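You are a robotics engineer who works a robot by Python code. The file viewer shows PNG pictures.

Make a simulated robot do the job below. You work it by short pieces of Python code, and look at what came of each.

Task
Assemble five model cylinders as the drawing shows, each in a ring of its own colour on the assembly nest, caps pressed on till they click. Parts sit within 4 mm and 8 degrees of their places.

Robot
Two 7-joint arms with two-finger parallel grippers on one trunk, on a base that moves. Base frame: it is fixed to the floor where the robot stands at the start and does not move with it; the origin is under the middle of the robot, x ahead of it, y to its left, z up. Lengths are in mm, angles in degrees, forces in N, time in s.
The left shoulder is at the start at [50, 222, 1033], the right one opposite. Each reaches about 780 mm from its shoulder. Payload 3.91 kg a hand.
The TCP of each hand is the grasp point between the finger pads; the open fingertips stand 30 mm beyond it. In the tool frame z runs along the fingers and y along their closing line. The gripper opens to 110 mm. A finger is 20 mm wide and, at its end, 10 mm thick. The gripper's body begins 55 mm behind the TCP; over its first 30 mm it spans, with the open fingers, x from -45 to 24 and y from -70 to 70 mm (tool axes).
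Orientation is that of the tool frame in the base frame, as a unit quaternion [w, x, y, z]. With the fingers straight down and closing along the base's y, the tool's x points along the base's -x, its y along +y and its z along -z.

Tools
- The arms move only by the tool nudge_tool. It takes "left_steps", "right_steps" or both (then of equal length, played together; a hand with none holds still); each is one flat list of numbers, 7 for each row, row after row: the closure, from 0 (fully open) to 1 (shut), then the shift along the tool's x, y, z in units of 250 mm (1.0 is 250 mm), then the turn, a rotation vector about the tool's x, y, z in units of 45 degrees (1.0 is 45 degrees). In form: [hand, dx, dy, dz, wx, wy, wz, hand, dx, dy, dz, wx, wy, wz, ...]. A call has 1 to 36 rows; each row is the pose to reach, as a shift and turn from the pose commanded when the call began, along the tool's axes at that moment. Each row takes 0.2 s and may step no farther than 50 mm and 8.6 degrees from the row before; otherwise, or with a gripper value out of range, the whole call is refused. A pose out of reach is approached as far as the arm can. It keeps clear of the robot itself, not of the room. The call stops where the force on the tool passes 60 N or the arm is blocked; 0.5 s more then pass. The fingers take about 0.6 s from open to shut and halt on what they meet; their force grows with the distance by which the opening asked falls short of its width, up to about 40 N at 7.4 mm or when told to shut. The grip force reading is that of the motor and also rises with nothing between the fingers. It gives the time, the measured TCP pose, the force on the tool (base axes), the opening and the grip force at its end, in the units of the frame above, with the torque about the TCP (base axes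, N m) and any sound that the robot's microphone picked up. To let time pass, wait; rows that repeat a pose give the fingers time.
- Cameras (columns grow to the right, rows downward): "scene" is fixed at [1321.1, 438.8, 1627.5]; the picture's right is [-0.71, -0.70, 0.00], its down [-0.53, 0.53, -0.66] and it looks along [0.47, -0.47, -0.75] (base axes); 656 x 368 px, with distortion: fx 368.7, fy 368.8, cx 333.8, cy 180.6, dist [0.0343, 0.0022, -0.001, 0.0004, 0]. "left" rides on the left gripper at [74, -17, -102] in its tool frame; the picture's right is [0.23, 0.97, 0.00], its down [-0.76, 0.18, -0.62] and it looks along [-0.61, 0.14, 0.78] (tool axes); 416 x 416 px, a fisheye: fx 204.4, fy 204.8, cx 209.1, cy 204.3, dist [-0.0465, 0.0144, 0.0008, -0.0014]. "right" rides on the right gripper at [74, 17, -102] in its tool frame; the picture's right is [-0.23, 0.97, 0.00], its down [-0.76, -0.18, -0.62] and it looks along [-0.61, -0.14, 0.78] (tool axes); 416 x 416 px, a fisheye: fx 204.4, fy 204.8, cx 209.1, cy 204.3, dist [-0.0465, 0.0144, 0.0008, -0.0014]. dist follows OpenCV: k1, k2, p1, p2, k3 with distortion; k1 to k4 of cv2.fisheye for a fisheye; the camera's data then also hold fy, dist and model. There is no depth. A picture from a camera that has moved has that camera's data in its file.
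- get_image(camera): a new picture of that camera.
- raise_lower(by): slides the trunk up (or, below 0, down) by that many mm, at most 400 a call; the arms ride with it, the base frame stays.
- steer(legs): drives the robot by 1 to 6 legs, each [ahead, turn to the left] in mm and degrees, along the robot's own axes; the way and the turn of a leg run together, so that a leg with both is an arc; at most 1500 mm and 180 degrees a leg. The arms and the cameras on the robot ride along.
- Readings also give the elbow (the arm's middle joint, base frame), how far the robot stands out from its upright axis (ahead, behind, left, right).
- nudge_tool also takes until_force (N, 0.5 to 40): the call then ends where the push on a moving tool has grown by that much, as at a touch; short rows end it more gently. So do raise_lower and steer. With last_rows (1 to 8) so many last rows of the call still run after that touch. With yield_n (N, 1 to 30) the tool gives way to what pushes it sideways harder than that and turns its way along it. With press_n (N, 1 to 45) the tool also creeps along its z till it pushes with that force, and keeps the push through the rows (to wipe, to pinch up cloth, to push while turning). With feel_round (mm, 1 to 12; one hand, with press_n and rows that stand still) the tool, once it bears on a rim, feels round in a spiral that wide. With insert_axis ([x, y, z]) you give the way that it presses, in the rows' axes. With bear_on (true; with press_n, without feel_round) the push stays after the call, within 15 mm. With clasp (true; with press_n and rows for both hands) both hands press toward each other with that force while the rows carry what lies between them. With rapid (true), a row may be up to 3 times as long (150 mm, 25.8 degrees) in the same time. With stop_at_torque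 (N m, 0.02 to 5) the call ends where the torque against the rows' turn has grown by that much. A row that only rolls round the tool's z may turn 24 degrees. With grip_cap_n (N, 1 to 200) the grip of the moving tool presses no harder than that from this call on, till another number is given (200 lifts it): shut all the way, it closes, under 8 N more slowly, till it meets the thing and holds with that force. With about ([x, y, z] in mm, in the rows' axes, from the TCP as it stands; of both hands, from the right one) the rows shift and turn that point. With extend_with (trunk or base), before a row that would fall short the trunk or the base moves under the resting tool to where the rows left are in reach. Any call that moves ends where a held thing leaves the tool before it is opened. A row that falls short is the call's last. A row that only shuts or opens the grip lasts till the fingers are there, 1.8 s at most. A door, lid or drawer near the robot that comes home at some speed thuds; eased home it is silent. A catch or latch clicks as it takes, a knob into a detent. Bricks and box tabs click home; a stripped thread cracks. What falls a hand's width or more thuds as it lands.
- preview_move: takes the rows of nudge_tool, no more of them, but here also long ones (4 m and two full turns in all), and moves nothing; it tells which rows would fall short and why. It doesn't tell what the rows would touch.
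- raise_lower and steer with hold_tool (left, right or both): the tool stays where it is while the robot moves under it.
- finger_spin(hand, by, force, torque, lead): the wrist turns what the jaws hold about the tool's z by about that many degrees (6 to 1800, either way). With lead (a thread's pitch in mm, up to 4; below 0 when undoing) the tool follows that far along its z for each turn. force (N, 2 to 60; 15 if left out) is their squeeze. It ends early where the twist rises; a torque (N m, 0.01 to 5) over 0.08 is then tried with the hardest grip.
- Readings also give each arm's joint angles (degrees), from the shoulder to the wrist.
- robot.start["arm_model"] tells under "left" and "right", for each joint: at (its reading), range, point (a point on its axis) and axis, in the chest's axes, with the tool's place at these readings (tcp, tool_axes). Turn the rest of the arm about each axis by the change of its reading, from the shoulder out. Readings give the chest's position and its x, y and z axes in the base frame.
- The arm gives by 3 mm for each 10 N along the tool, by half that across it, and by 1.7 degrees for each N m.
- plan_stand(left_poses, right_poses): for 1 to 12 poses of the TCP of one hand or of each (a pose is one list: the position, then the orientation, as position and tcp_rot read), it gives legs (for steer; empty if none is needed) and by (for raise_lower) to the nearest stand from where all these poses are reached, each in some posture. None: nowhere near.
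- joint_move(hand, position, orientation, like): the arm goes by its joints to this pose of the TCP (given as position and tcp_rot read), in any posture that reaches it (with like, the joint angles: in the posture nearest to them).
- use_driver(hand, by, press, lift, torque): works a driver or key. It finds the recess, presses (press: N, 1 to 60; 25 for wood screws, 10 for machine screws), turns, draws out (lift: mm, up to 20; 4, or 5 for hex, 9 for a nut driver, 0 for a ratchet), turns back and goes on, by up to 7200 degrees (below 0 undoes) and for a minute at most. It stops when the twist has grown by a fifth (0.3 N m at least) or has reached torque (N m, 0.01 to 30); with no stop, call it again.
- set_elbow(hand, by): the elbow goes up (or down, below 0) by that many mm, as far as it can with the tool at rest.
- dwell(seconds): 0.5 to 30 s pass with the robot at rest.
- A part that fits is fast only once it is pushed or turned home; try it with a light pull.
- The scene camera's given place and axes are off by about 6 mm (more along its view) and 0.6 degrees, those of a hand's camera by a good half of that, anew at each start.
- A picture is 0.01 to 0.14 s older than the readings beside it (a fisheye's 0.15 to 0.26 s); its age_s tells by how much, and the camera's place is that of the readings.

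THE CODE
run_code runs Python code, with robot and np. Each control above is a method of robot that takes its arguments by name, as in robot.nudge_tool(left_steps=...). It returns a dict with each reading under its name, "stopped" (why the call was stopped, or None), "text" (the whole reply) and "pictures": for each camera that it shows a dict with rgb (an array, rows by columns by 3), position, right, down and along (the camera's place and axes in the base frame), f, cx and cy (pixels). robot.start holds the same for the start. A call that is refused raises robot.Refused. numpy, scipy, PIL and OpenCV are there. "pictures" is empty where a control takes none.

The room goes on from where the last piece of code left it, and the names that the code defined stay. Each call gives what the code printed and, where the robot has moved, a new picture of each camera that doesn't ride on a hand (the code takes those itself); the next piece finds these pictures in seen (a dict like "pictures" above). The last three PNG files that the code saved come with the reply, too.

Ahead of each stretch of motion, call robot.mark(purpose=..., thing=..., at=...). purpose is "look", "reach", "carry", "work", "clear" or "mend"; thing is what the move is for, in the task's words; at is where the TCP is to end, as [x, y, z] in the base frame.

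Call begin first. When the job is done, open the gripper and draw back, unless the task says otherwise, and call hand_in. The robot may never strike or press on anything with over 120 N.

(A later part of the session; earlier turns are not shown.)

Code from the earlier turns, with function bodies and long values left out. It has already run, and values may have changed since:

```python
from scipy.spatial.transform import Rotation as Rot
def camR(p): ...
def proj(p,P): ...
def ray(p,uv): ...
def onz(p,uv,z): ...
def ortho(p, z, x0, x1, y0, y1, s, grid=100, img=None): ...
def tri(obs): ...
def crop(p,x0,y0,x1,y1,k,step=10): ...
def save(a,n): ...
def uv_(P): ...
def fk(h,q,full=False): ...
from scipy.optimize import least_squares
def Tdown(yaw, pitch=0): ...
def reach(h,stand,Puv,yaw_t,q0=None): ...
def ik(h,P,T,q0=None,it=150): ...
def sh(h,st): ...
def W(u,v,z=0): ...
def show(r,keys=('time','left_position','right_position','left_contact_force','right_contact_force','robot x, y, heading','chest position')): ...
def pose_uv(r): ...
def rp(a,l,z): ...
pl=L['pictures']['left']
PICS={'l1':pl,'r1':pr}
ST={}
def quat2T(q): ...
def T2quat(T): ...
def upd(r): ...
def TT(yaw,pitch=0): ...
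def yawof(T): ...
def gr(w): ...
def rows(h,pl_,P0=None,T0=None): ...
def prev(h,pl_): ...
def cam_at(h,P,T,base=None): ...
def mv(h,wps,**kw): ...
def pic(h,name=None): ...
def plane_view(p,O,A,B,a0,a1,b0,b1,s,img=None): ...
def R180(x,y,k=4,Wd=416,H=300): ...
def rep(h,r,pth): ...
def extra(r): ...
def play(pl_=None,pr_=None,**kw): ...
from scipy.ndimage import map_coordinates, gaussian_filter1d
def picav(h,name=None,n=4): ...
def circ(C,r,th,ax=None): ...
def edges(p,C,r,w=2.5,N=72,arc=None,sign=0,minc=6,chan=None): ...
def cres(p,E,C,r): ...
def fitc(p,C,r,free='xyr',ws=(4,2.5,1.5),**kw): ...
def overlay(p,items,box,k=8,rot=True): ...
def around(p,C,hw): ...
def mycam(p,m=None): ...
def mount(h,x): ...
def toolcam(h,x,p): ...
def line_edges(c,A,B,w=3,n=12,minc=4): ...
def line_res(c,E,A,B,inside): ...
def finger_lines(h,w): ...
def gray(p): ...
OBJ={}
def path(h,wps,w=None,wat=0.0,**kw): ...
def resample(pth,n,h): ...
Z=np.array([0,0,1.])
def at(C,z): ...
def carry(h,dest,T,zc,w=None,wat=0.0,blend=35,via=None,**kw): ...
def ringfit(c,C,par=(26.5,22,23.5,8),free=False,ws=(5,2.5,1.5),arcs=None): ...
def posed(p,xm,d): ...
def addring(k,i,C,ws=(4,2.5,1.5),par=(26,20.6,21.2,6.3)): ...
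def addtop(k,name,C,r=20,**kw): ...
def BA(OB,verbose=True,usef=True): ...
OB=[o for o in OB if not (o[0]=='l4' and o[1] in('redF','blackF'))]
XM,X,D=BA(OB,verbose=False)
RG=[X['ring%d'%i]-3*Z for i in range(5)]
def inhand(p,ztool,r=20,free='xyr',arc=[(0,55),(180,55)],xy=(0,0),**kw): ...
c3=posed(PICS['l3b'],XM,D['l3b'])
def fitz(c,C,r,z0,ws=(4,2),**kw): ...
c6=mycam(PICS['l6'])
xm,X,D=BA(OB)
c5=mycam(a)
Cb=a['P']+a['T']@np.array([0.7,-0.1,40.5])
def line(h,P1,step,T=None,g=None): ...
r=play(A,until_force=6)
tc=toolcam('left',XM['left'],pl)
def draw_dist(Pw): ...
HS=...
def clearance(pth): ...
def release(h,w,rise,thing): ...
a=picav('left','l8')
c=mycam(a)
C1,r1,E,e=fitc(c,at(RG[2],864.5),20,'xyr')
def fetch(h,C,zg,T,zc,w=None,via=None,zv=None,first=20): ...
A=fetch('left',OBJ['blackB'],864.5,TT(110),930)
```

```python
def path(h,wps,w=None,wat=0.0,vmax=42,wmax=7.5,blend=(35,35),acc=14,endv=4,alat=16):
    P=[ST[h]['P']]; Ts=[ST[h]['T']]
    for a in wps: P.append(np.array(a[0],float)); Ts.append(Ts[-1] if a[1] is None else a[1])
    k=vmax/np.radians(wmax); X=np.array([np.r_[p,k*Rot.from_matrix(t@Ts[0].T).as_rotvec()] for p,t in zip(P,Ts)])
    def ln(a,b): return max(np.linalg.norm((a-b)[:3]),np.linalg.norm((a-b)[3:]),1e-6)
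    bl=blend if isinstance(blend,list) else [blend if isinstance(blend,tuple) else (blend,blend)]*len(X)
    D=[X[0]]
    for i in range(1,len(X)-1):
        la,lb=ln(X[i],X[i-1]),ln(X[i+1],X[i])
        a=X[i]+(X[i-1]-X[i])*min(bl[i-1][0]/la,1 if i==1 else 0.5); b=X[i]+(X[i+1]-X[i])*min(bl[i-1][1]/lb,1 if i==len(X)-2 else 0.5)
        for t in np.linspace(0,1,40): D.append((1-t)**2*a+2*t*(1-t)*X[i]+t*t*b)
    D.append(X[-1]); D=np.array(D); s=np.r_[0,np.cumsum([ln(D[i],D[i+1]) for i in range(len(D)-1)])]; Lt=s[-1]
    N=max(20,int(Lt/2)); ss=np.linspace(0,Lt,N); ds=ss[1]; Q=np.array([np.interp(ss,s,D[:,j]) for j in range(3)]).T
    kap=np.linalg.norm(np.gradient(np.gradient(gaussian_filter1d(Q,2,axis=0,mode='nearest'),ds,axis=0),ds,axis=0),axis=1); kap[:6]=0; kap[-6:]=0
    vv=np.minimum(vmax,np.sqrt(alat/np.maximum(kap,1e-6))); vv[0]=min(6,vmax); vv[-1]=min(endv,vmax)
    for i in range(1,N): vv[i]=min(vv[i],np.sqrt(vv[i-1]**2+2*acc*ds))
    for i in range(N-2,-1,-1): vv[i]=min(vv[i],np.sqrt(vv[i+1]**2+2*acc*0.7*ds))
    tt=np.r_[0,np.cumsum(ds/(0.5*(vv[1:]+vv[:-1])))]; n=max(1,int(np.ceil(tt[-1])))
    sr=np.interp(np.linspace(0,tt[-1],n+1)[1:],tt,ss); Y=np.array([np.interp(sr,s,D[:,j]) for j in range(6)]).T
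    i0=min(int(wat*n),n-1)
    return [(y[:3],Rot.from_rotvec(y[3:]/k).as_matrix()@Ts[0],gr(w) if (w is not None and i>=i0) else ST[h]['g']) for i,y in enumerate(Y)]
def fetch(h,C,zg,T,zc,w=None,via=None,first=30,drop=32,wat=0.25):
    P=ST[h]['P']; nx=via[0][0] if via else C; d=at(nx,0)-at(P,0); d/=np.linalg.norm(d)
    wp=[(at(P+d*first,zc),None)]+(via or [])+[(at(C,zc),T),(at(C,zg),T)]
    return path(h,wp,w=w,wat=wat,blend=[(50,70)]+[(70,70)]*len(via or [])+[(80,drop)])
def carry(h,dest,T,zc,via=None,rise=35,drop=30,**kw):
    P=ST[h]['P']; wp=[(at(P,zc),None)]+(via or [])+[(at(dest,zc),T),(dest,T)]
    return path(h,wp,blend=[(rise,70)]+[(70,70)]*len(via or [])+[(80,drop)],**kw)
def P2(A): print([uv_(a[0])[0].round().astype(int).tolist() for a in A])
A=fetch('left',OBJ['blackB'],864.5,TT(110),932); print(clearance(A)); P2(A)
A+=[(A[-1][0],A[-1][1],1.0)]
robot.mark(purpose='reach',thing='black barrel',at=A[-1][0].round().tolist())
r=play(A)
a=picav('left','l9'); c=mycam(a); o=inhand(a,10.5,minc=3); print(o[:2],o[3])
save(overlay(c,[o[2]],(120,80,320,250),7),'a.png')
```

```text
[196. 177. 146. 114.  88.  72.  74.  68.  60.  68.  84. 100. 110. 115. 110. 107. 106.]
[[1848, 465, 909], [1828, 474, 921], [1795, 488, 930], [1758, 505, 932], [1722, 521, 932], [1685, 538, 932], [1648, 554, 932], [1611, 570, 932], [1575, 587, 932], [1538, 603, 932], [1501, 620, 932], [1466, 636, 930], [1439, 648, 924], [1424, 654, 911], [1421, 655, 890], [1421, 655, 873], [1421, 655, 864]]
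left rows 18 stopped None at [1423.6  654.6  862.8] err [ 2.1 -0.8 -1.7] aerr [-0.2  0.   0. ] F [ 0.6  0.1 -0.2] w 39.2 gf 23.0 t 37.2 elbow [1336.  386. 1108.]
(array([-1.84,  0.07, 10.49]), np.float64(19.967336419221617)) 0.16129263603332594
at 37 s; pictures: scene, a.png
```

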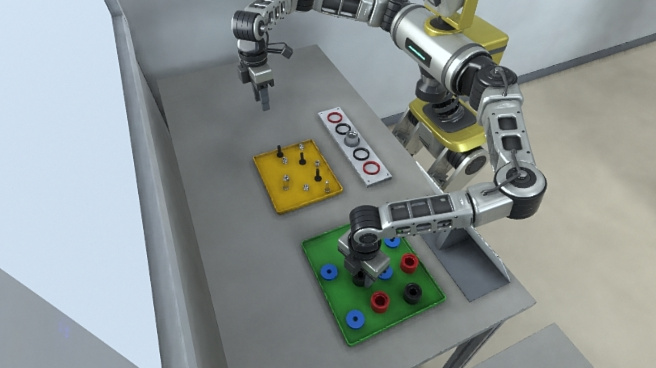

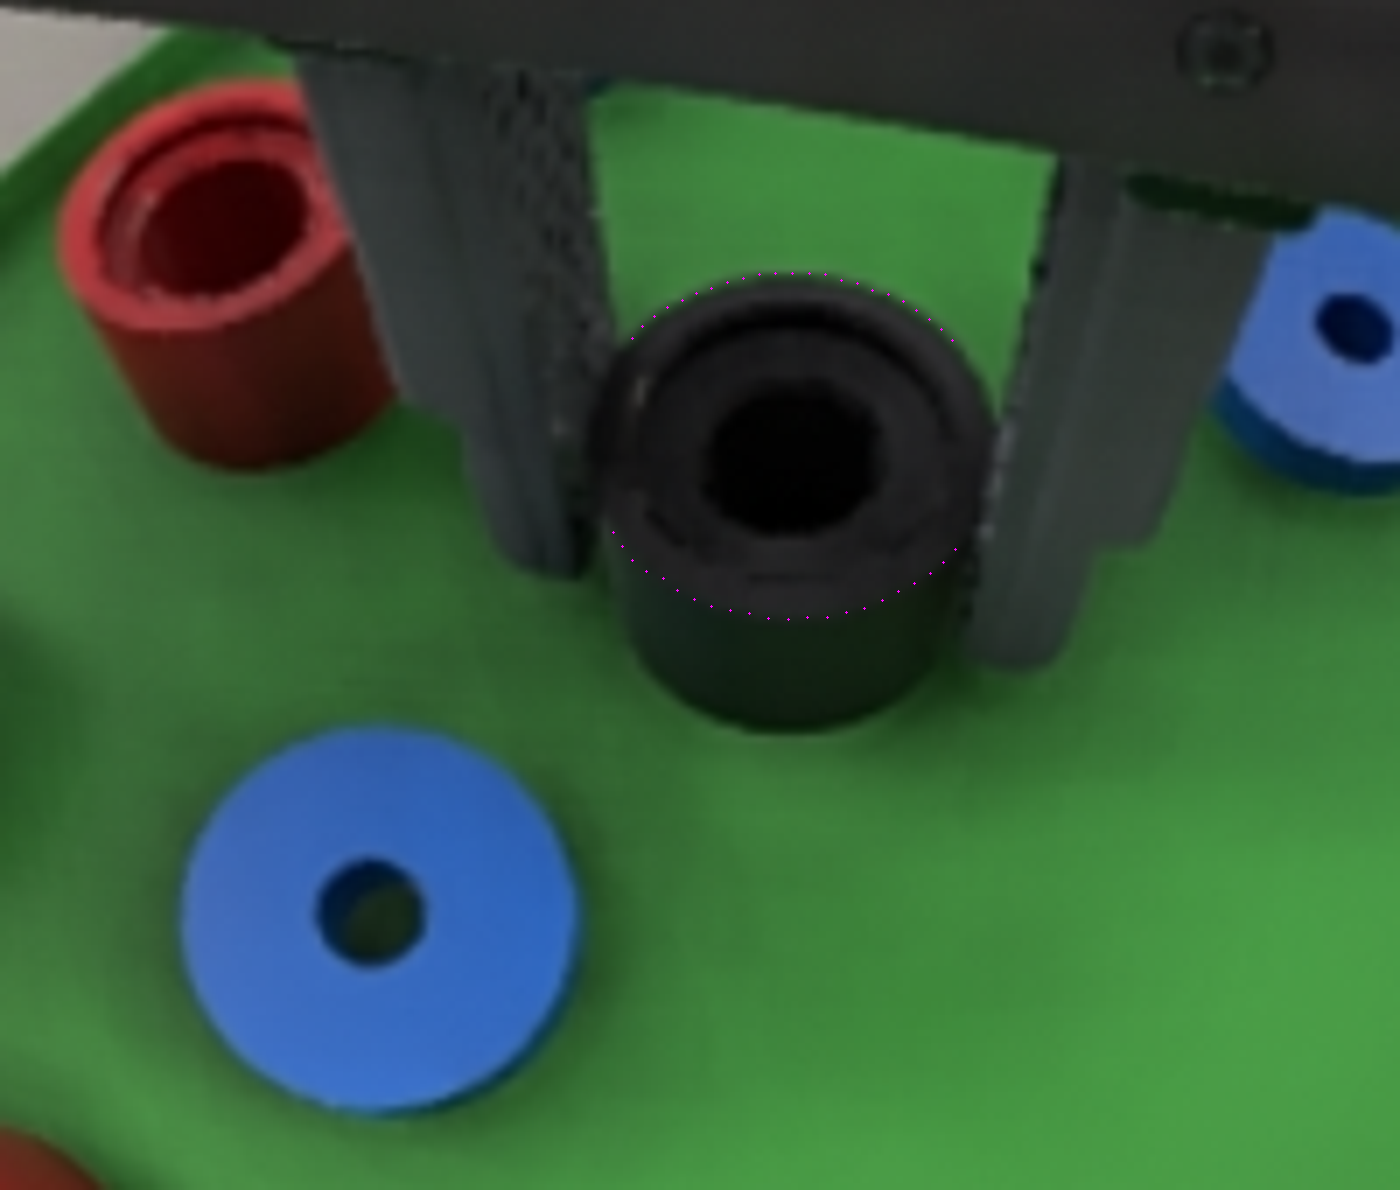

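```python
def skew(v): return np.array([[0,-v[2],v[1]],[v[2],0,-v[0]],[-v[1],v[0],0]])
SP,SA=0.55,np.radians(0.15)
KF={}
def kf_init(h,P,T): KF[h]={'P':P.copy(),'T':T.copy(),'C':np.diag([SP**2]*3+[SA**2]*3)}
def kf_step(h,dP,dT,Pm,Tm,free=None,contact=False):
    k=KF[h]; d=k['T']@dP; k['P']=k['P']+d; k['T']=k['T']@dT
    F=np.eye(6); F[:3,3:]=-skew(d); C=F@k['C']@F.T+np.diag([0.05**2]*3+[np.radians(0.01)**2]*3)
    if free is not None: C[:3,:3]+=1e4*np.outer(free,free)+0.1**2*np.eye(3)
    Rn=np.diag([SP**2]*3+[SA**2]*3)*(25 if contact else 1)
    y=np.r_[Pm-k['P'],Rot.from_matrix(Tm@k['T'].T).as_rotvec()]; K=C@np.linalg.inv(C+Rn); x=K@y
    k['P']=k['P']+x[:3]; k['T']=Rot.from_rotvec(x[3:]).as_matrix()@k['T']; k['C']=(np.eye(6)-K)@C
    return y
p8=PICS['l8']; kf_init('left',p8['P'],p8['T'])
kf_step('left',p8['T'].T@(A[-1][0]-p8['P']),p8['T'].T@A[-1][1],ST['left']['P'],ST['left']['T'])
kf_init('right',ST['right']['P'],ST['right']['T'])
for h in KF: ST[h]['Pm'],ST[h]['Tm']=ST[h]['P'],ST[h]['T']; ST[h]['P'],ST[h]['T']=KF[h]['P'],KF[h]['T']
LOG=[]
def play(pl_=None,pr_=None,**kw):
    a={}; pp={}
    if pl_ and pr_:
        n=max(len(pl_),len(pr_)); pl_=resample(pl_,n,'left'); pr_=resample(pr_,n,'right')
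    if pl_: pp['left']=pl_
    if pr_: pp['right']=pr_
    for h in pp: a[h+'_steps']=rows(h,pp[h])
    if kw.pop('preview',False): print(robot.preview_move(**a)['text']); return
    r=robot.nudge_tool(**a,**kw); ST['r']=r; LOG.append((a,kw,r['text']))
    for h in ('left','right'):
        s=ST[h]; s['Pm']=np.array(r[h+'_position'],float); s['Tm']=quat2T(r[h+'_tcp_rot']); s['q']=r[h+'_joint angles']
        if h not in pp: continue
        e=pp[h][-1]; F=np.array(r[h+'_contact_force']); free=None
        if r['stopped'] or 'press_n' in kw: free=s['T'][:,2]
        Pm=s['Pm']
        if np.linalg.norm(F)>2.5:
            Ft=s['T'].T@F; Pm=Pm-s['T']@(Ft*[0.15,0.15,0.3])
        y=kf_step(h,s['T'].T@(e[0]-s['P']),s['T'].T@e[1],Pm,s['Tm'],free,np.linalg.norm(F)>2.5)
        if np.abs(y[:3]-(0 if free is None else free*(free@y[:3]))).max()>3.5: print('  !! filter reset'); kf_init(h,Pm,s['Tm'])
        s['P'],s['T'],s['g']=KF[h]['P'],KF[h]['T'],e[2]
        print(h,'rows',len(pp[h]),'at',uv_(s['Pm'])[0],'est',uv_(s['P'])[0],'err',uv_(s['Pm']-e[0])[0],'aerr',np.degrees(Rot.from_matrix(s['Tm']@e[1].T).as_rotvec()).round(1),'F',uv_(F)[0],'w',r[h+'_grip_width'],'gf',r[h+'_finger_force'],'t',r['time'],'elbow',uv_(np.array(r[h+'_elbow']))[0].round())
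    extra(r); return r
def pic(h,name=None):
    p=robot.get_image(camera=h)['pictures'][h]
    if h!='scene':
        s=ST[h]; p['P']=0.5*(s['P']+s['Pm']); p['T']=Rot.from_matrix([s['T'],s['Tm']]).mean().as_matrix(); p['hand']=h
    if name: PICS[name]=p
    return p
RPAR=(26,20.6,21.2,6.3)
def localize(p,tops=(),rings=(),sig=(0.5,0.12),verbose=True,ringarcs={}):
    """tops: (centre, radius, kw); rings: indices. Corrects p['P'], p['T'] in place"""
    c=mycam(p); ob=[]
    for C,r_,kw in tops:
        C1,r1,E,e=fitc(c,C,r_,'xyr',ws=(3,2,1.5),**kw)
        if len(E)>15 and e<0.3 and abs(r1-r_)<0.7: ob.append((C,proj(c,C1)[0],0.2))
    for i in rings:
        C1,par,E,e=ringfit(c,RG[i],par=RPAR,ws=(3,2,1.5),arcs=ringarcs.get(i))
        if e<0.3: ob.append((RG[i]+3*Z,proj(c,C1+3*Z)[0],0.2))
    if not ob: print('no landmarks'); return p
    def f(d):
        cc=posed(p,XM,d); return np.r_[np.concatenate([(proj(cc,X_)[0]-q_)/s_ for X_,q_,s_ in ob]),d[:3]/sig[0],d[3:]/sig[1]]
    s=least_squares(f,np.zeros(6),loss='soft_l1'); d=s.x
    if verbose: print('  loc',len(ob),'dP',uv_(d[:3])[0],'dR',d[3:].round(2),'res',(s.fun[:-6]*0.2).round(1))
    p['P']=p['P']+d[:3]; p['T']=Rot.from_rotvec(np.radians(d[3:])).as_matrix()@p['T']; return p
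GONE={'silver'}
def traymarks(p,skip=()):
    c=mycam(p); o=[]
    for k,C in OBJ.items():
        if k in GONE or k in skip or not (k.startswith(('cap','red','black'))): continue
        q_=proj(c,C)[0]
        if np.hypot(*(q_-208))<205 and q_[1]<200+0.1*(q_[0]-100): o.append((C,20,{}))
    return o
a=picav('left','l9'); localize(a,traymarks(a,['blackB']))
zt=a['P'][2]-854.1; o=inhand(a,zt,minc=3); print(uv_(a['P']),o[:2],o[3])
HELD={'left':o[0]}; GONE.add('blackB')
A=carry('left',at(RG[1]-TT(85)@[o[0][0],o[0][1],0],834.9+30+zt+14),TT(85),930); print(clearance(A)); P2(A); play(A,preview=True)
```

```text
loc 3 dP [-0.5  0.3  0.3] dR [-0.03  0.01 -0.1 ] res [-0.  -0.  -0.   0.   0.1  0. ]
[[1422.6  655.1  863.2]] (array([-0.93, -0.14,  9.13]), np.float64(19.733612095388843)) 0.1641425361362057
[107. 113. 113. 105.  91.  76.  66.  71.  88.  85.  97. 121. 151. 184. 219. 247. 264. 268. 268.]
[[1423, 655, 875], [1423, 655, 899], [1432, 651, 916], [1456, 642, 927], [1493, 627, 930], [1531, 613, 930], [1568, 598, 930], [1606, 583, 930], [1644, 568, 930], [1682, 553, 930], [1720, 538, 930], [1758, 523, 930], [1796, 509, 930], [1834, 494, 930], [1870, 479, 929], [1900, 468, 924], [1918, 461, 912], [1921, 459, 896], [1921, 459, 888]]
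every row is in reach
at 37 s; pictures: scene
```

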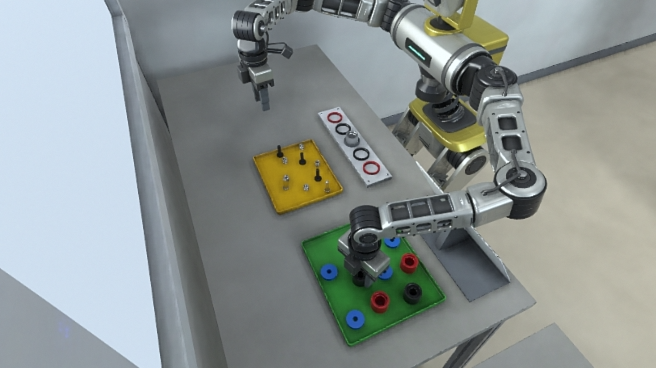

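```python
ZF=834.9
robot.mark(purpose='carry',thing='black barrel',at=at(A[-1][0],ZF+30+zt).round().tolist())
r=play(A)
PLACED={2:'silver'}
def ringlook(i,name):
    a=picav('left',name); free=[j for j in range(5) if j not in PLACED and abs(j-i)<=2]
    localize(a,rings=free,ringarcs={i:[1]})
    o=inhand(a,HELD['left'][2],minc=3); d=RG[i]-(a['P']+a['T']@np.array([o[0][0],o[0][1],o[0][2]+30])); 
    print('in hand',o[0],round(o[1],2),round(o[3],2),'to go',uv_(d)[0]); c=mycam(a)
    save(overlay(c,[o[2],(RG[i],26),(RG[i]-d,20)],(120,80,320,250),6),'a.png')
    return d
d=ringlook(1,'l10')
```

```text
left rows 19 at [1921.   459.4  886.6] est [1921.3  459.3  887.3] err [-0.3  0.1 -1.4] aerr [0.3 0.  0.1] F [ 0.8  0.5 -0.5] w 38.4 gf 24.0 t 41.7 elbow [1638.  526. 1107.]
  loc 3 dP [-0.3  0.3  0.3] dR [ 0.03  0.04 -0.05] res [-0.   0.1  0.1 -0.1 -0.   0.1]
in hand [ 0.26 -1.52  9.13] 19.67 0.2 to go [ -0.7   0.8 -14.3]
at 42 s; pictures: scene, a.png
```

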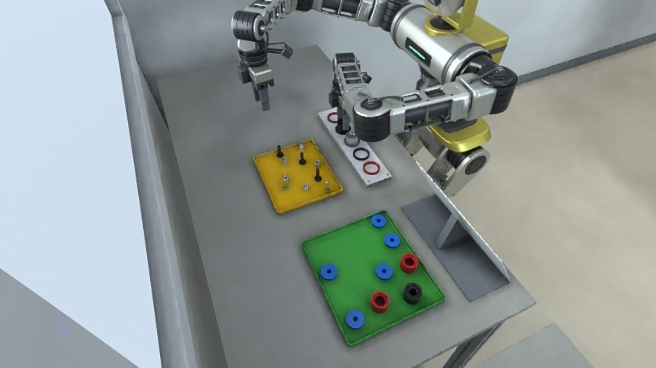

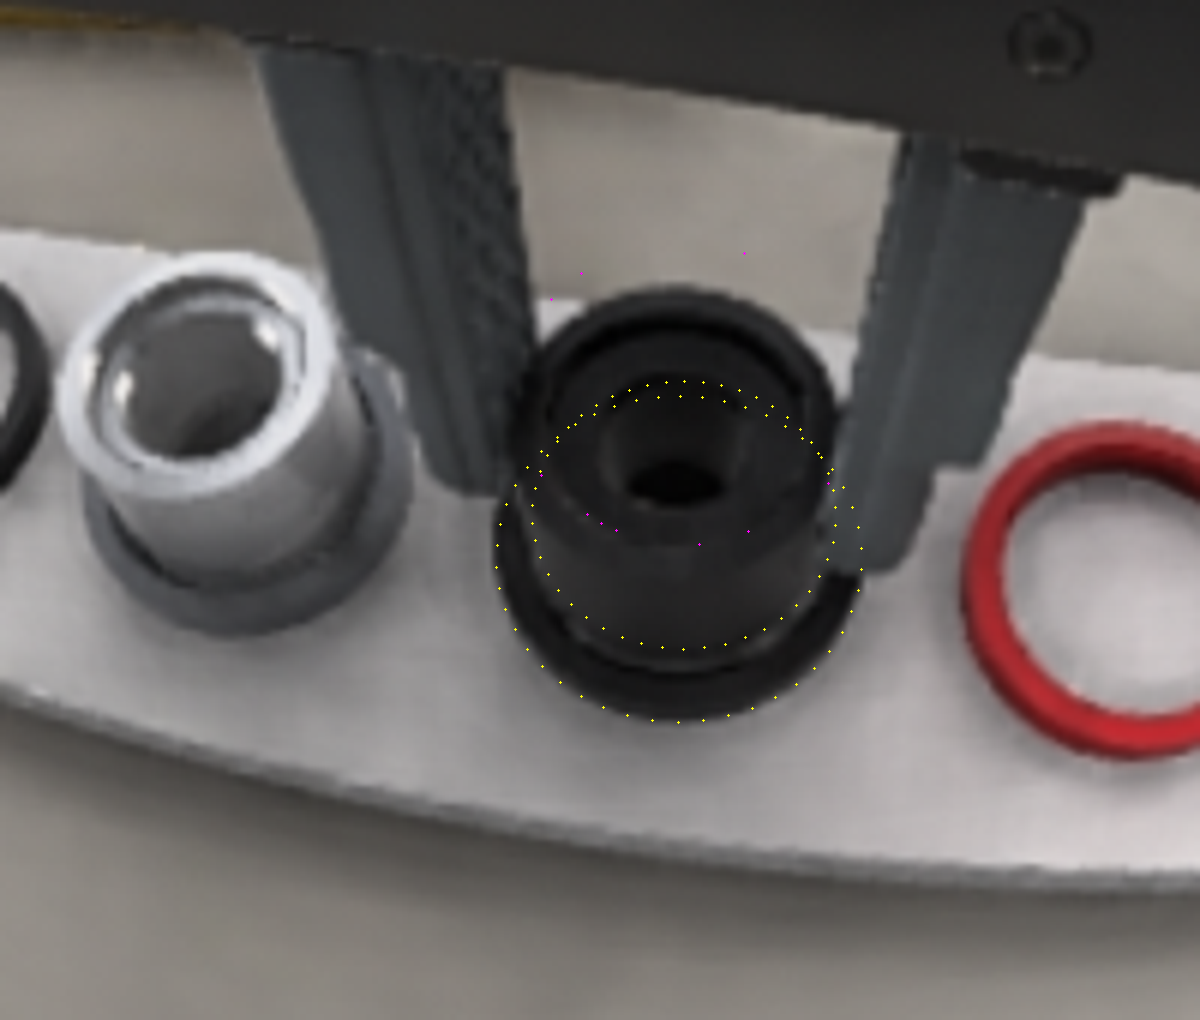

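```python
print(r['text'])
a=PICS['l10']; c=mycam(a)
def bright(p,g=0.55): return dict(p,rgb=(255*(p['rgb']/255.)**g).astype(np.uint8))
C0=a['P']+a['T']@np.array([-1,0,18.])
for arc in ([(0,70)],[(0,70),(180,60)]):
    C1,r1,E,e=fitc(c,C0,19.8,'xyz',arc=arc,minc=2); print(a['T'].T@(C1-a['P']),len(E),e)
save(np.hstack([overlay(bright(mycam(PICS['l9'])),[],(165,105,255,225),9),overlay(bright(c),[E],(165,105,255,225),9)]),'a.png')
```

```text
time: 41.7
left_position: [1958.8, -254.0, 886.6]
left_tcp_rot: [0.001, -0.532, 0.847, 0.002]
left_contact_force: [0.9, 0.2, -0.5]
left_torque: [-0.04, 0.0, 0.01]
left_grip_width: 38.4
left_finger_force: 24.0
left_joint angles: [85.7, -6.1, -96.6, 100.9, -95.5, 85.0, -77.5]
left_elbow: [1718.1, -90.8, 1107.1]
right_position: [2041.8, -14.8, 1052.1]
right_tcp_rot: [0.002, -0.604, 0.797, -0.001]
right_contact_force: [-0.3, -0.3, 1.4]
right_torque: [-0.01, -0.02, 0.03]
right_grip_width: 39.9
right_finger_force: 0.1
right_joint angles: [106.6, 19.6, -95.8, 68.3, -75.7, 95.6, -136.4]
right_elbow: [2159.4, -279.0, 1207.7]
left joints allow a turn about the tool's z of: [90.0, -260.0]
trunk travel left (down, up): [-372.0, 110.0]
robot x, y, heading: [1761.1, -475.8, 69.6]
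stands out: [578.0, 293.0, 293.0, 369.0]
chest position: [1759.0, -474.2, 1129.2]
chest axes: [[0.3533, 0.9355, 0.0], [-0.9355, 0.3533, 0.0], [0.0, 0.0, 1.0]]
[-2.7   0.45 21.76] 29 0.2467105616288076
[ 0.73 -0.18 17.57] 48 0.2538114557649856
at 42 s; pictures: a.png
```

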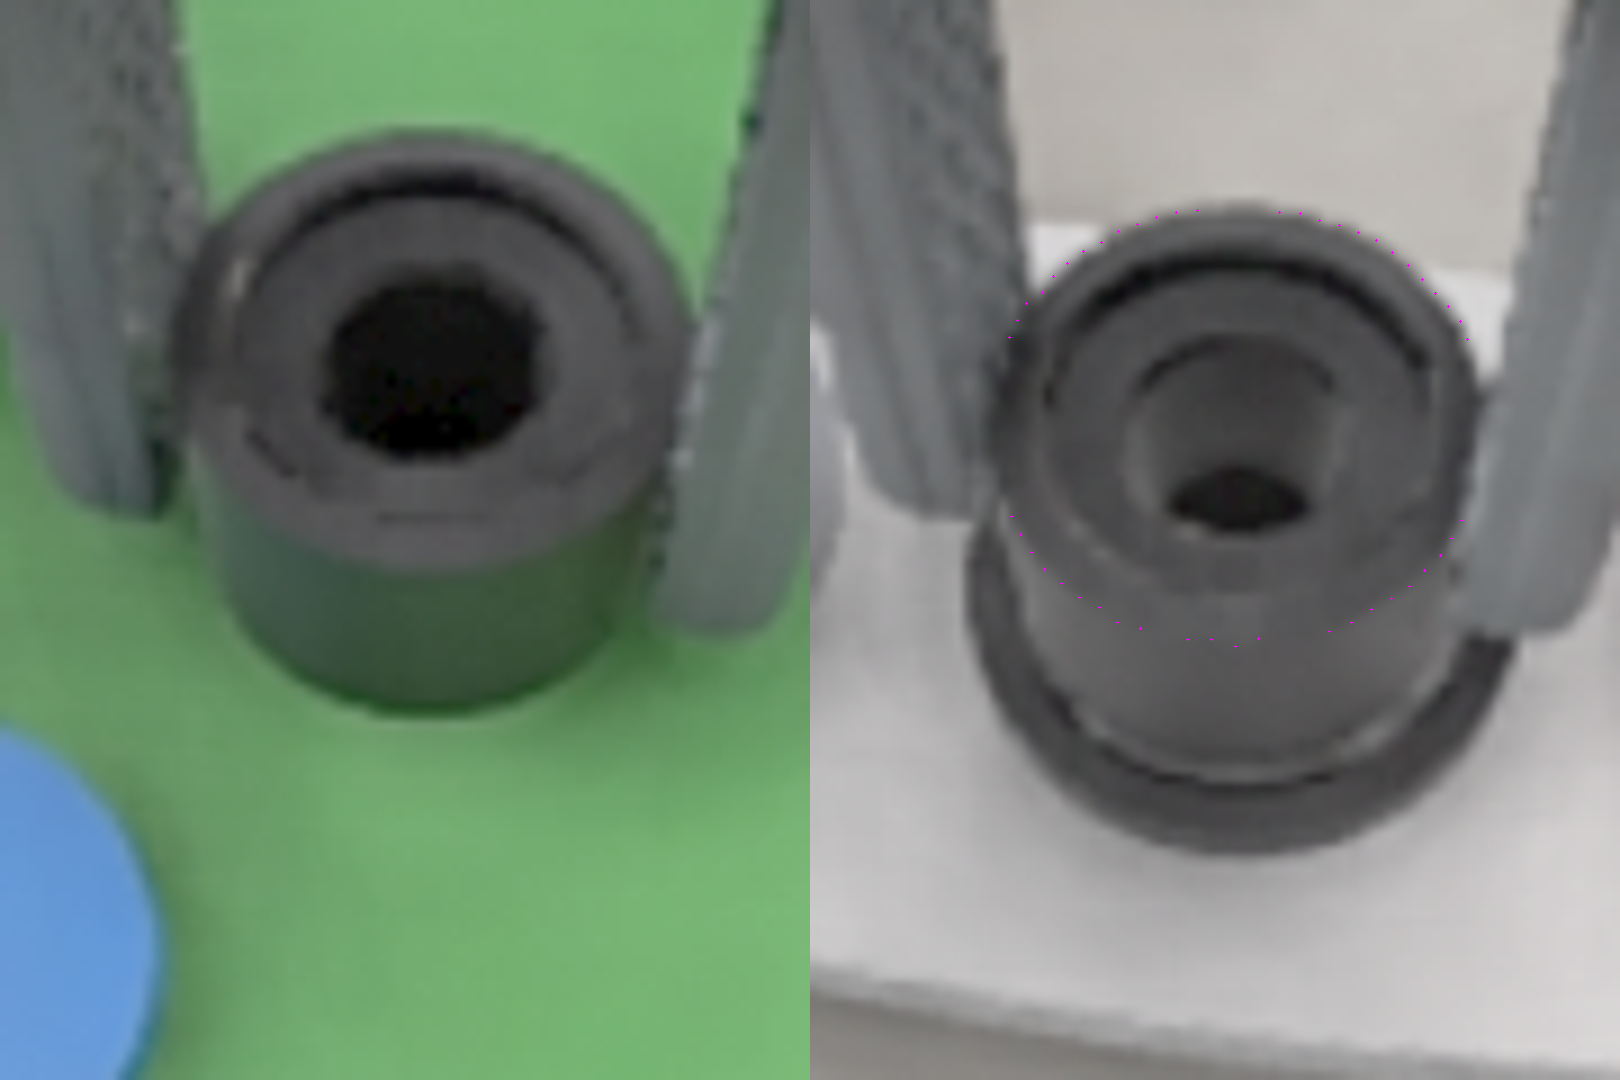

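```python
def partcam(p,x):
    """camera expressed so that the held part (top centre x[:3] in tool axes, tilt x[3] about tool y) stands upright at the origin"""
    c=toolcam(p['hand'],XM[p['hand']],p); Rp=Rot.from_euler('y',x[3],degrees=True).as_matrix()@np.diag([-1.,1,-1])
    c['position']=Rp.T@(c['position']-x[:3]); c['right'],c['down'],c['along']=camR(c)@Rp; return c
def heldfit(p,x0,feats,prior=(5,0.5,5,3),ws=(3,2,1.5)):
    x=np.array(x0,float); p.setdefault('_sp',None); 
    if p['_sp'] is None:
        from scipy.ndimage import spline_filter
        p['_sp']=[spline_filter(p['rgb'][...,ch].astype(float),3) for ch in range(3)]
    for w in ws:
        c=partcam(p,x); Es=[edges(c,np.array([0,0,z]),r_,w=w,**kw) for z,r_,kw in feats]
        def fe(x): c=partcam(p,x); return [cres(c,E,np.array([0,0,z]),r_) if len(E) else np.zeros(0) for E,(z,r_,kw) in zip(Es,feats)]
        s=least_squares(lambda x:np.r_[np.concatenate(fe(x))/0.3,(x-np.array(x0))/prior],x,loss='soft_l1'); x=s.x
    return x,Es,[(len(e),round(float(np.median(e)),2) if len(e) else None) for e in fe(x)],np.sqrt(np.diag(np.linalg.inv(s.jac.T@s.jac)))
FB=[(0,19.8,dict(arc=(0,60),minc=2)),(0,19.8,dict(arc=(180,55),minc=1)),(-29,19.8,dict(arc=(180,55),minc=1.5)),(-4,9.0,dict(arc=(180,35),minc=1.5,sign=1))]
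outs=[]
for k,x0 in (('l9',(-0.9,0,9.1,0)),('l10',(0,0,18,0))):
    x,Es,st,sd=heldfit(PICS[k],x0,FB); print(k,x,st,sd); outs.append(overlay(bright(PICS[k]),Es,(165,105,255,225),9))
save(np.hstack(outs),'a.png')
```

```text
l9 [-1.48  0.06 10.09 -0.87] [(25, -0.04), (23, 0.04), (23, 0.0), (15, -0.15)] [0.1  0.06 0.18 0.15]
l10 [ 1.13 -0.51 16.72  0.57] [(25, 0.02), (22, -0.11), (23, -0.07), (15, 0.16)] [0.13 0.09 0.25 0.2 ]
at 42 s; pictures: a.png
```

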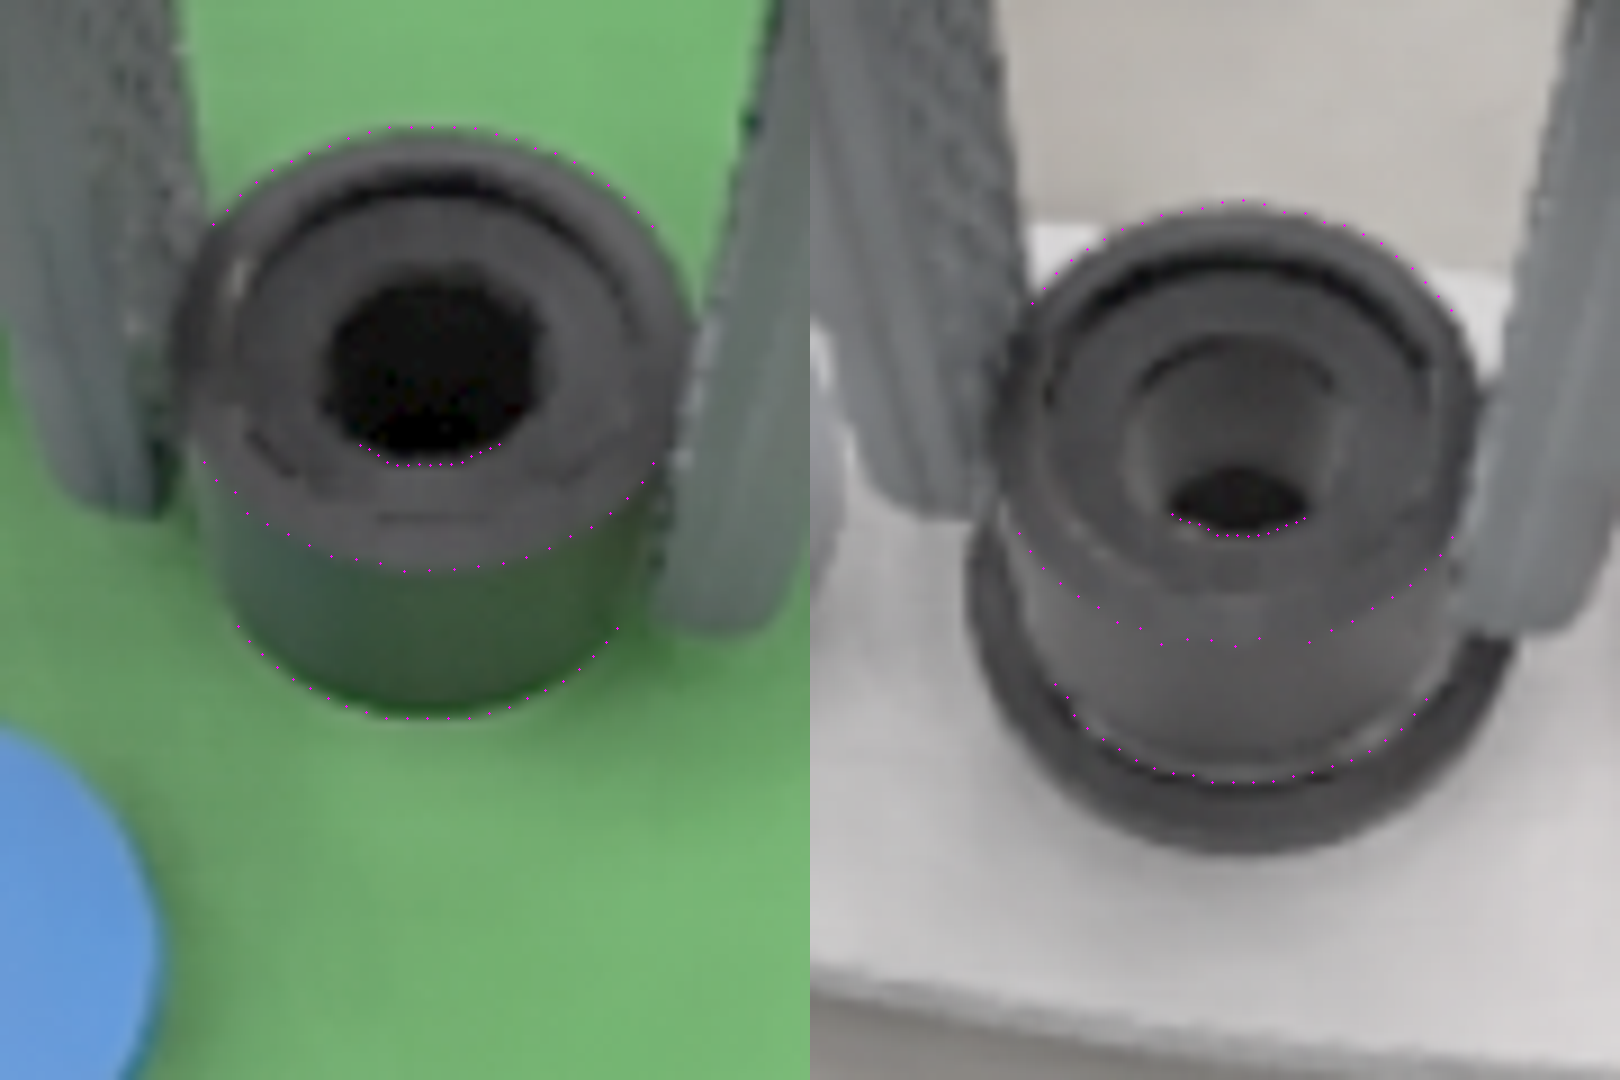

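```python
FB=[(0,19.8,dict(arc=(0,60),minc=2)),(0,19.8,dict(arc=(180,55),minc=1)),(-29,19.8,dict(arc=(180,50),minc=0.7,sign=1)),(-4,9.0,dict(arc=(180,35),minc=1.5,sign=1)),(0,19.8,dict(arc=[(90,20),(-90,20)],minc=2,sign=1))]
outs=[]
for k,x0 in (('l9',(-0.9,0,9.1,0)),('l10',(-1,0,20,0))):
    x,Es,st,sd=heldfit(PICS[k],x0,FB,prior=(5,0.1,5,3),ws=(2,1.5)); print(k,x,st,sd); outs.append(overlay(bright(PICS[k]),Es,(165,105,255,225),9))
save(np.hstack(outs),'a.png')
a=PICS['l10']
for xx in ((-0.9,0,20),(0.3,-0.2,18),x[:3]):
    print(xx,uv_(RG[1]-(a['P']+a['T']@(np.array(xx)+[0,0,30]))))
```

```text
l9 [-1.49  0.02 10.09 -0.87] [(25, -0.02), (23, 0.05), (21, -0.01), (15, -0.15), (17, 0.05)] [0.1  0.04 0.16 0.16]
l10 [-0.2   0.06 19.36 -2.34] [(25, 0.01), (22, -0.07), (19, -0.06), (15, 0.03), (18, 0.21)] [0.11 0.05 0.2  0.19]
(-0.9, 0, 20) [[ 0.8 -0.5 -3.5]]
(0.3, -0.2, 18) [[ 0.7  0.7 -5.5]]
[-0.2   0.06 19.36] [[ 0.9  0.2 -4.1]]
at 42 s; pictures: a.png
```

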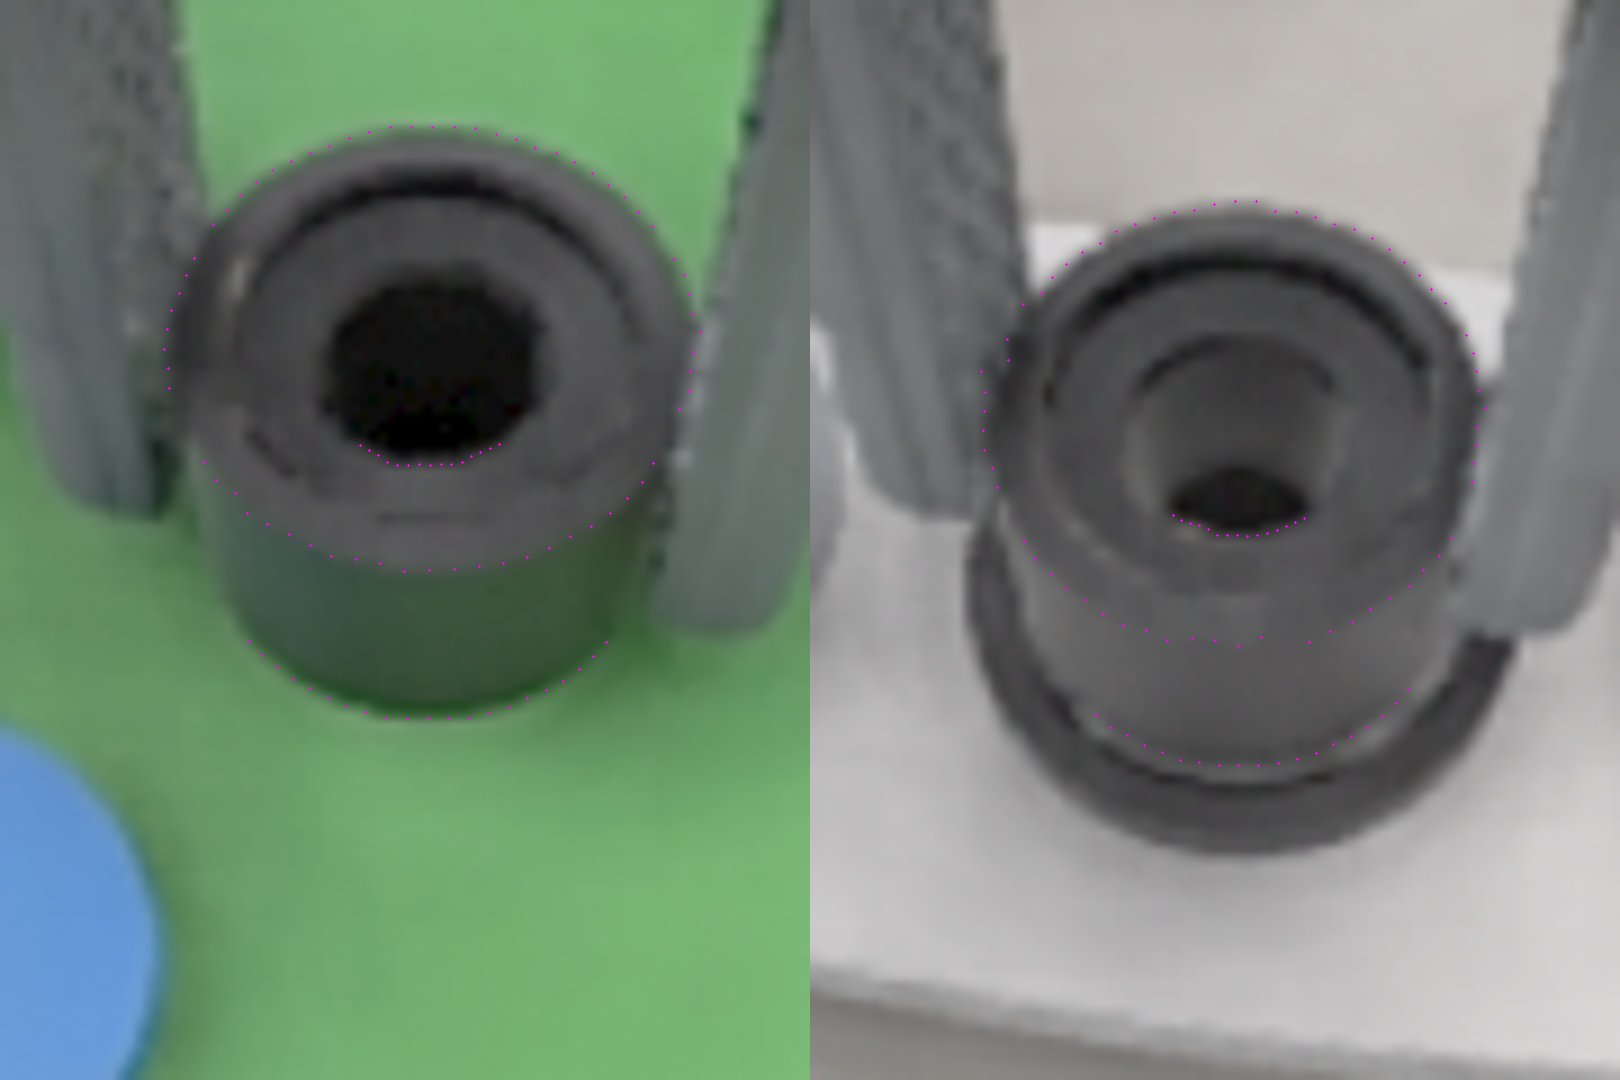

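```python
P=ST['left']['P']; T=ST['left']['T']; g=ST['left']['g']; s_=W(0.7,0,0)
A=[(P+s_-Z*dz,T,g) for dz in (1.0,2.5,4,5.5,7,8.5)]
r=play(A,until_force=5)
a=picav('left','l11'); localize(a,rings=[0,1,3],ringarcs={1:[1]})
x,Es,st,sd=heldfit(a,(-0.2,0,19.4,-2),FB[:2]+FB[3:],prior=(5,0.1,5,3),ws=(2,1.5)); print(x,uv_(a['P']+a['T']@x[:3]))
save(overlay(bright(a),Es,(120,80,320,250),6),'a.png')
```

```text
left rows 6 at [1921.3  458.5  882.5] est [1921.8  459.1  882.5] err [-0.7 -0.8  3.7] aerr [-0.1 -0.   0.1] F [ 0.2 -0.   0.4] w 38.4 gf 24.2 t 43.5 elbow [1640.  524. 1101.]
["stopped in row 6 (left hand): the force on the tool changed by as much as was asked; the commanded pose now lies on the row's line, as far along as the tool got"]
  loc 3 dP [-0.2  0.6  0.6] dR [ 0.02 -0.   -0.02] res [-0.1  0.1  0.1 -0.1 -0.   0.1]
[-0.51  0.15 20.15 -3.27] [[1921.2  460.   863. ]]
at 44 s; pictures: scene, a.png
```

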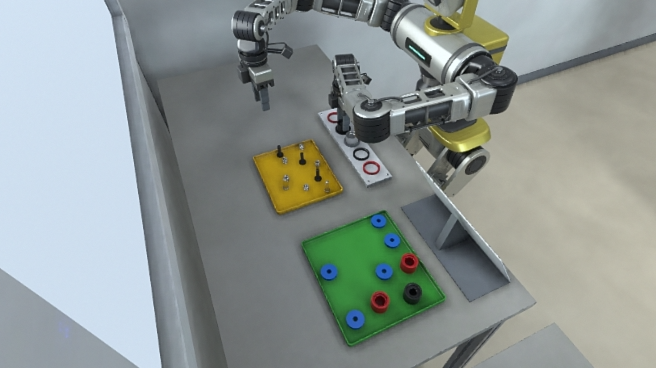

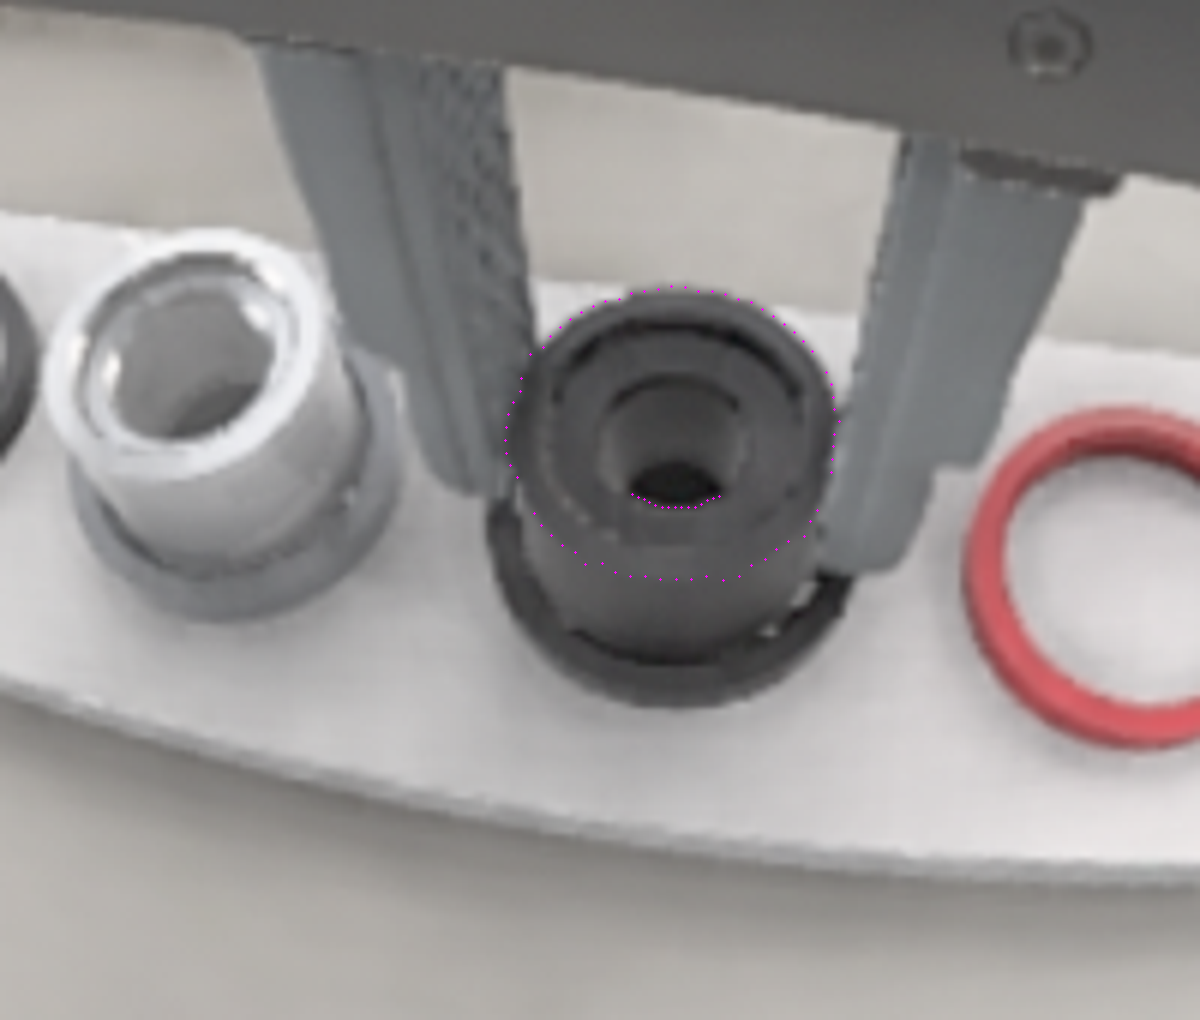

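```python
release('left',56,20,'black barrel'); PLACED[1]='black'
a=picav('left','l12'); localize(a,rings=[0,1,3],ringarcs={1:[1]}); c=mycam(a)
for i in (1,2):
    C1,r1,E,e=fitc(c,at(RG[i],864),20,'xyr',minc=1.5); print('placed',i,uv_(C1-RG[i]),r1,e)
A=fetch('left',OBJ['redB'],864.5,TT(118),932); print(clearance(A)); P2(A); play(A,preview=True)
save(overlay(bright(a),[],(120,80,320,250),6),'a.png')
```

```text
left rows 3 at [1921.6  460.3  902. ] est [1921.8  459.4  902.2] err [-0.2  1.3 -0.5] aerr [-0.1 -0.   0.2] F [0.1 0.1 0.6] w 56.1 gf 0.0 t 44.8 elbow [1639.  526. 1110.]
  loc 3 dP [-0.8  0.8  0.2] dR [ 0.03  0.02 -0.02] res [-0.   0.1  0.1 -0.2 -0.   0.1]
placed 1 [[-0.2 -1.1 30.2]] 19.760934570998895 0.17343249490239476
placed 2 [[ 0.5 -0.2 30.2]] 19.8939365301772 0.26321432267381906
[259. 239. 205. 169. 135. 104.  79.  67.  73.  55.  51.  62.  75.  88. 101. 109. 111. 105. 102. 100.]
[[1913, 462, 910], [1892, 469, 922], [1857, 481, 930], [1818, 493, 932], [1780, 506, 932], [1741, 518, 932], [1703, 531, 932], [1664, 543, 932], [1626, 556, 932], [1587, 568, 932], [1549, 581, 932], [1510, 594, 932], [1472, 606, 932], [1433, 619, 932], [1396, 631, 931], [1368, 640, 924], [1351, 645, 911], [1349, 646, 890], [1349, 646, 873], [1349, 646, 864]]
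every row is in reach
at 45 s; pictures: scene, a.png
```

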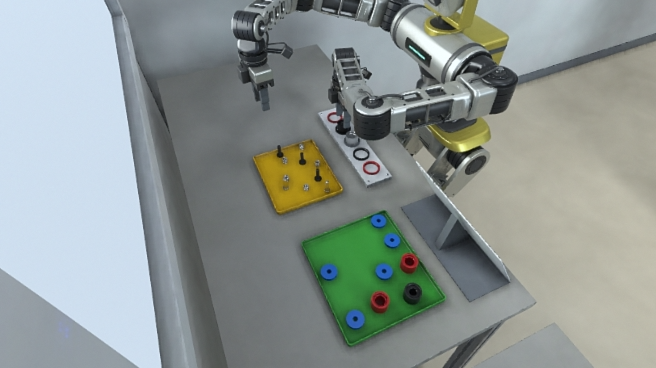

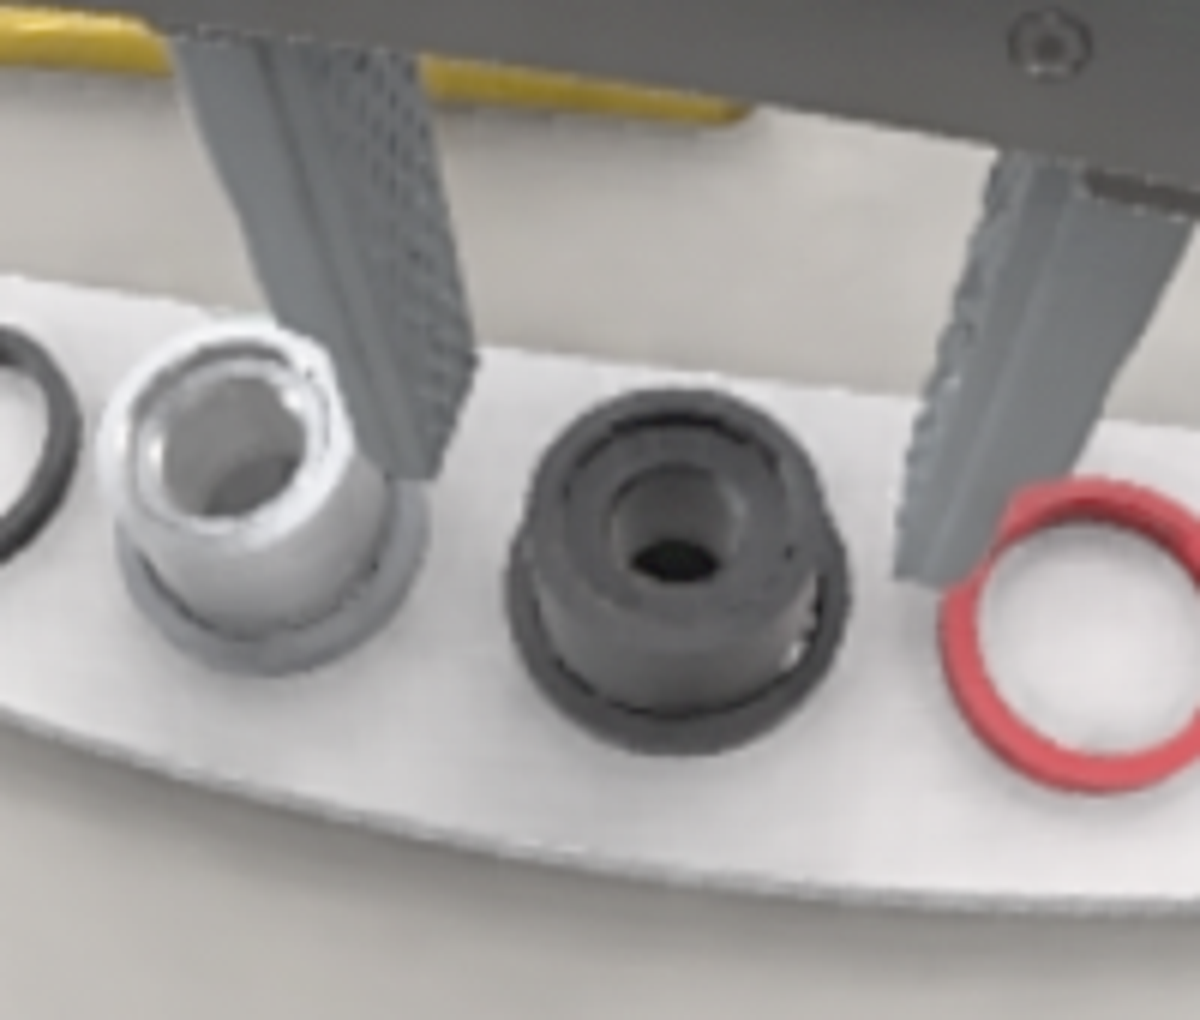

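```python
A+=[(A[-1][0],A[-1][1],1.0)]*2
robot.mark(purpose='reach',thing='red barrel',at=A[-1][0].round().tolist())
r=play(A)
a=picav('left','l13'); localize(a,traymarks(a,['redB']))
zt=a['P'][2]-854.1; o=inhand(a,zt,minc=3); print(uv_(a['P']),o[:2],o[3])
HELD={'left':o[0]}; GONE.add('redB')
save(overlay(a,[o[2]],(120,80,320,250),6),'a.png')
for yw in (60,70):
    A=carry('left',at(RG[0]-TT(yw)@[o[0][0],o[0][1],0],ZF+30+zt+16),TT(yw),932); print(clearance(A)); play(A,preview=True)
P2(A)
```

```text
left rows 22 at [1347.5  647.7  864.8] est [1348.4  646.6  864.7] err [-1.2  1.3  0.3] aerr [0.1 0.1 0.4] F [-0.8  0.7 -0.6] w 38.1 gf 22.8 t 50.5 elbow [1325.  365. 1110.]
  loc 3 dP [ 2.2 -0.4  0.8] dR [-0.01 -0.05 -0.05] res [-0.1 -0.1 -0.   0.   0.1 -0. ]
[[1350.1  646.7  865.5]] (array([-0.13, -0.15, 11.45]), np.float64(19.860716036867345)) 0.18786895663396572
[103. 109. 112. 105.  93.  80.  67.  55.  51.  62.  84.  93. 112. 139. 171. 205. 242. 279. 310. 331. 336. 336.]
every row is in reach
[103. 109. 112. 106.  94.  81.  69.  57.  54.  67.  82.  88. 108. 136. 168. 203. 240. 277. 308. 328. 333. 333.]
every row is in reach
[[1348, 647, 877], [1349, 647, 901], [1358, 644, 918], [1383, 636, 929], [1421, 625, 932], [1460, 614, 932], [1499, 602, 932], [1539, 591, 932], [1578, 580, 932], [1617, 568, 932], [1656, 557, 932], [1695, 545, 932], [1734, 534, 932], [1774, 522, 932], [1813, 511, 932], [1852, 499, 932], [1891, 488, 932], [1930, 476, 932], [1962, 467, 927], [1982, 461, 916], [1988, 460, 901], [1988, 460, 892]]
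at 51 s; pictures: scene, a.png
```

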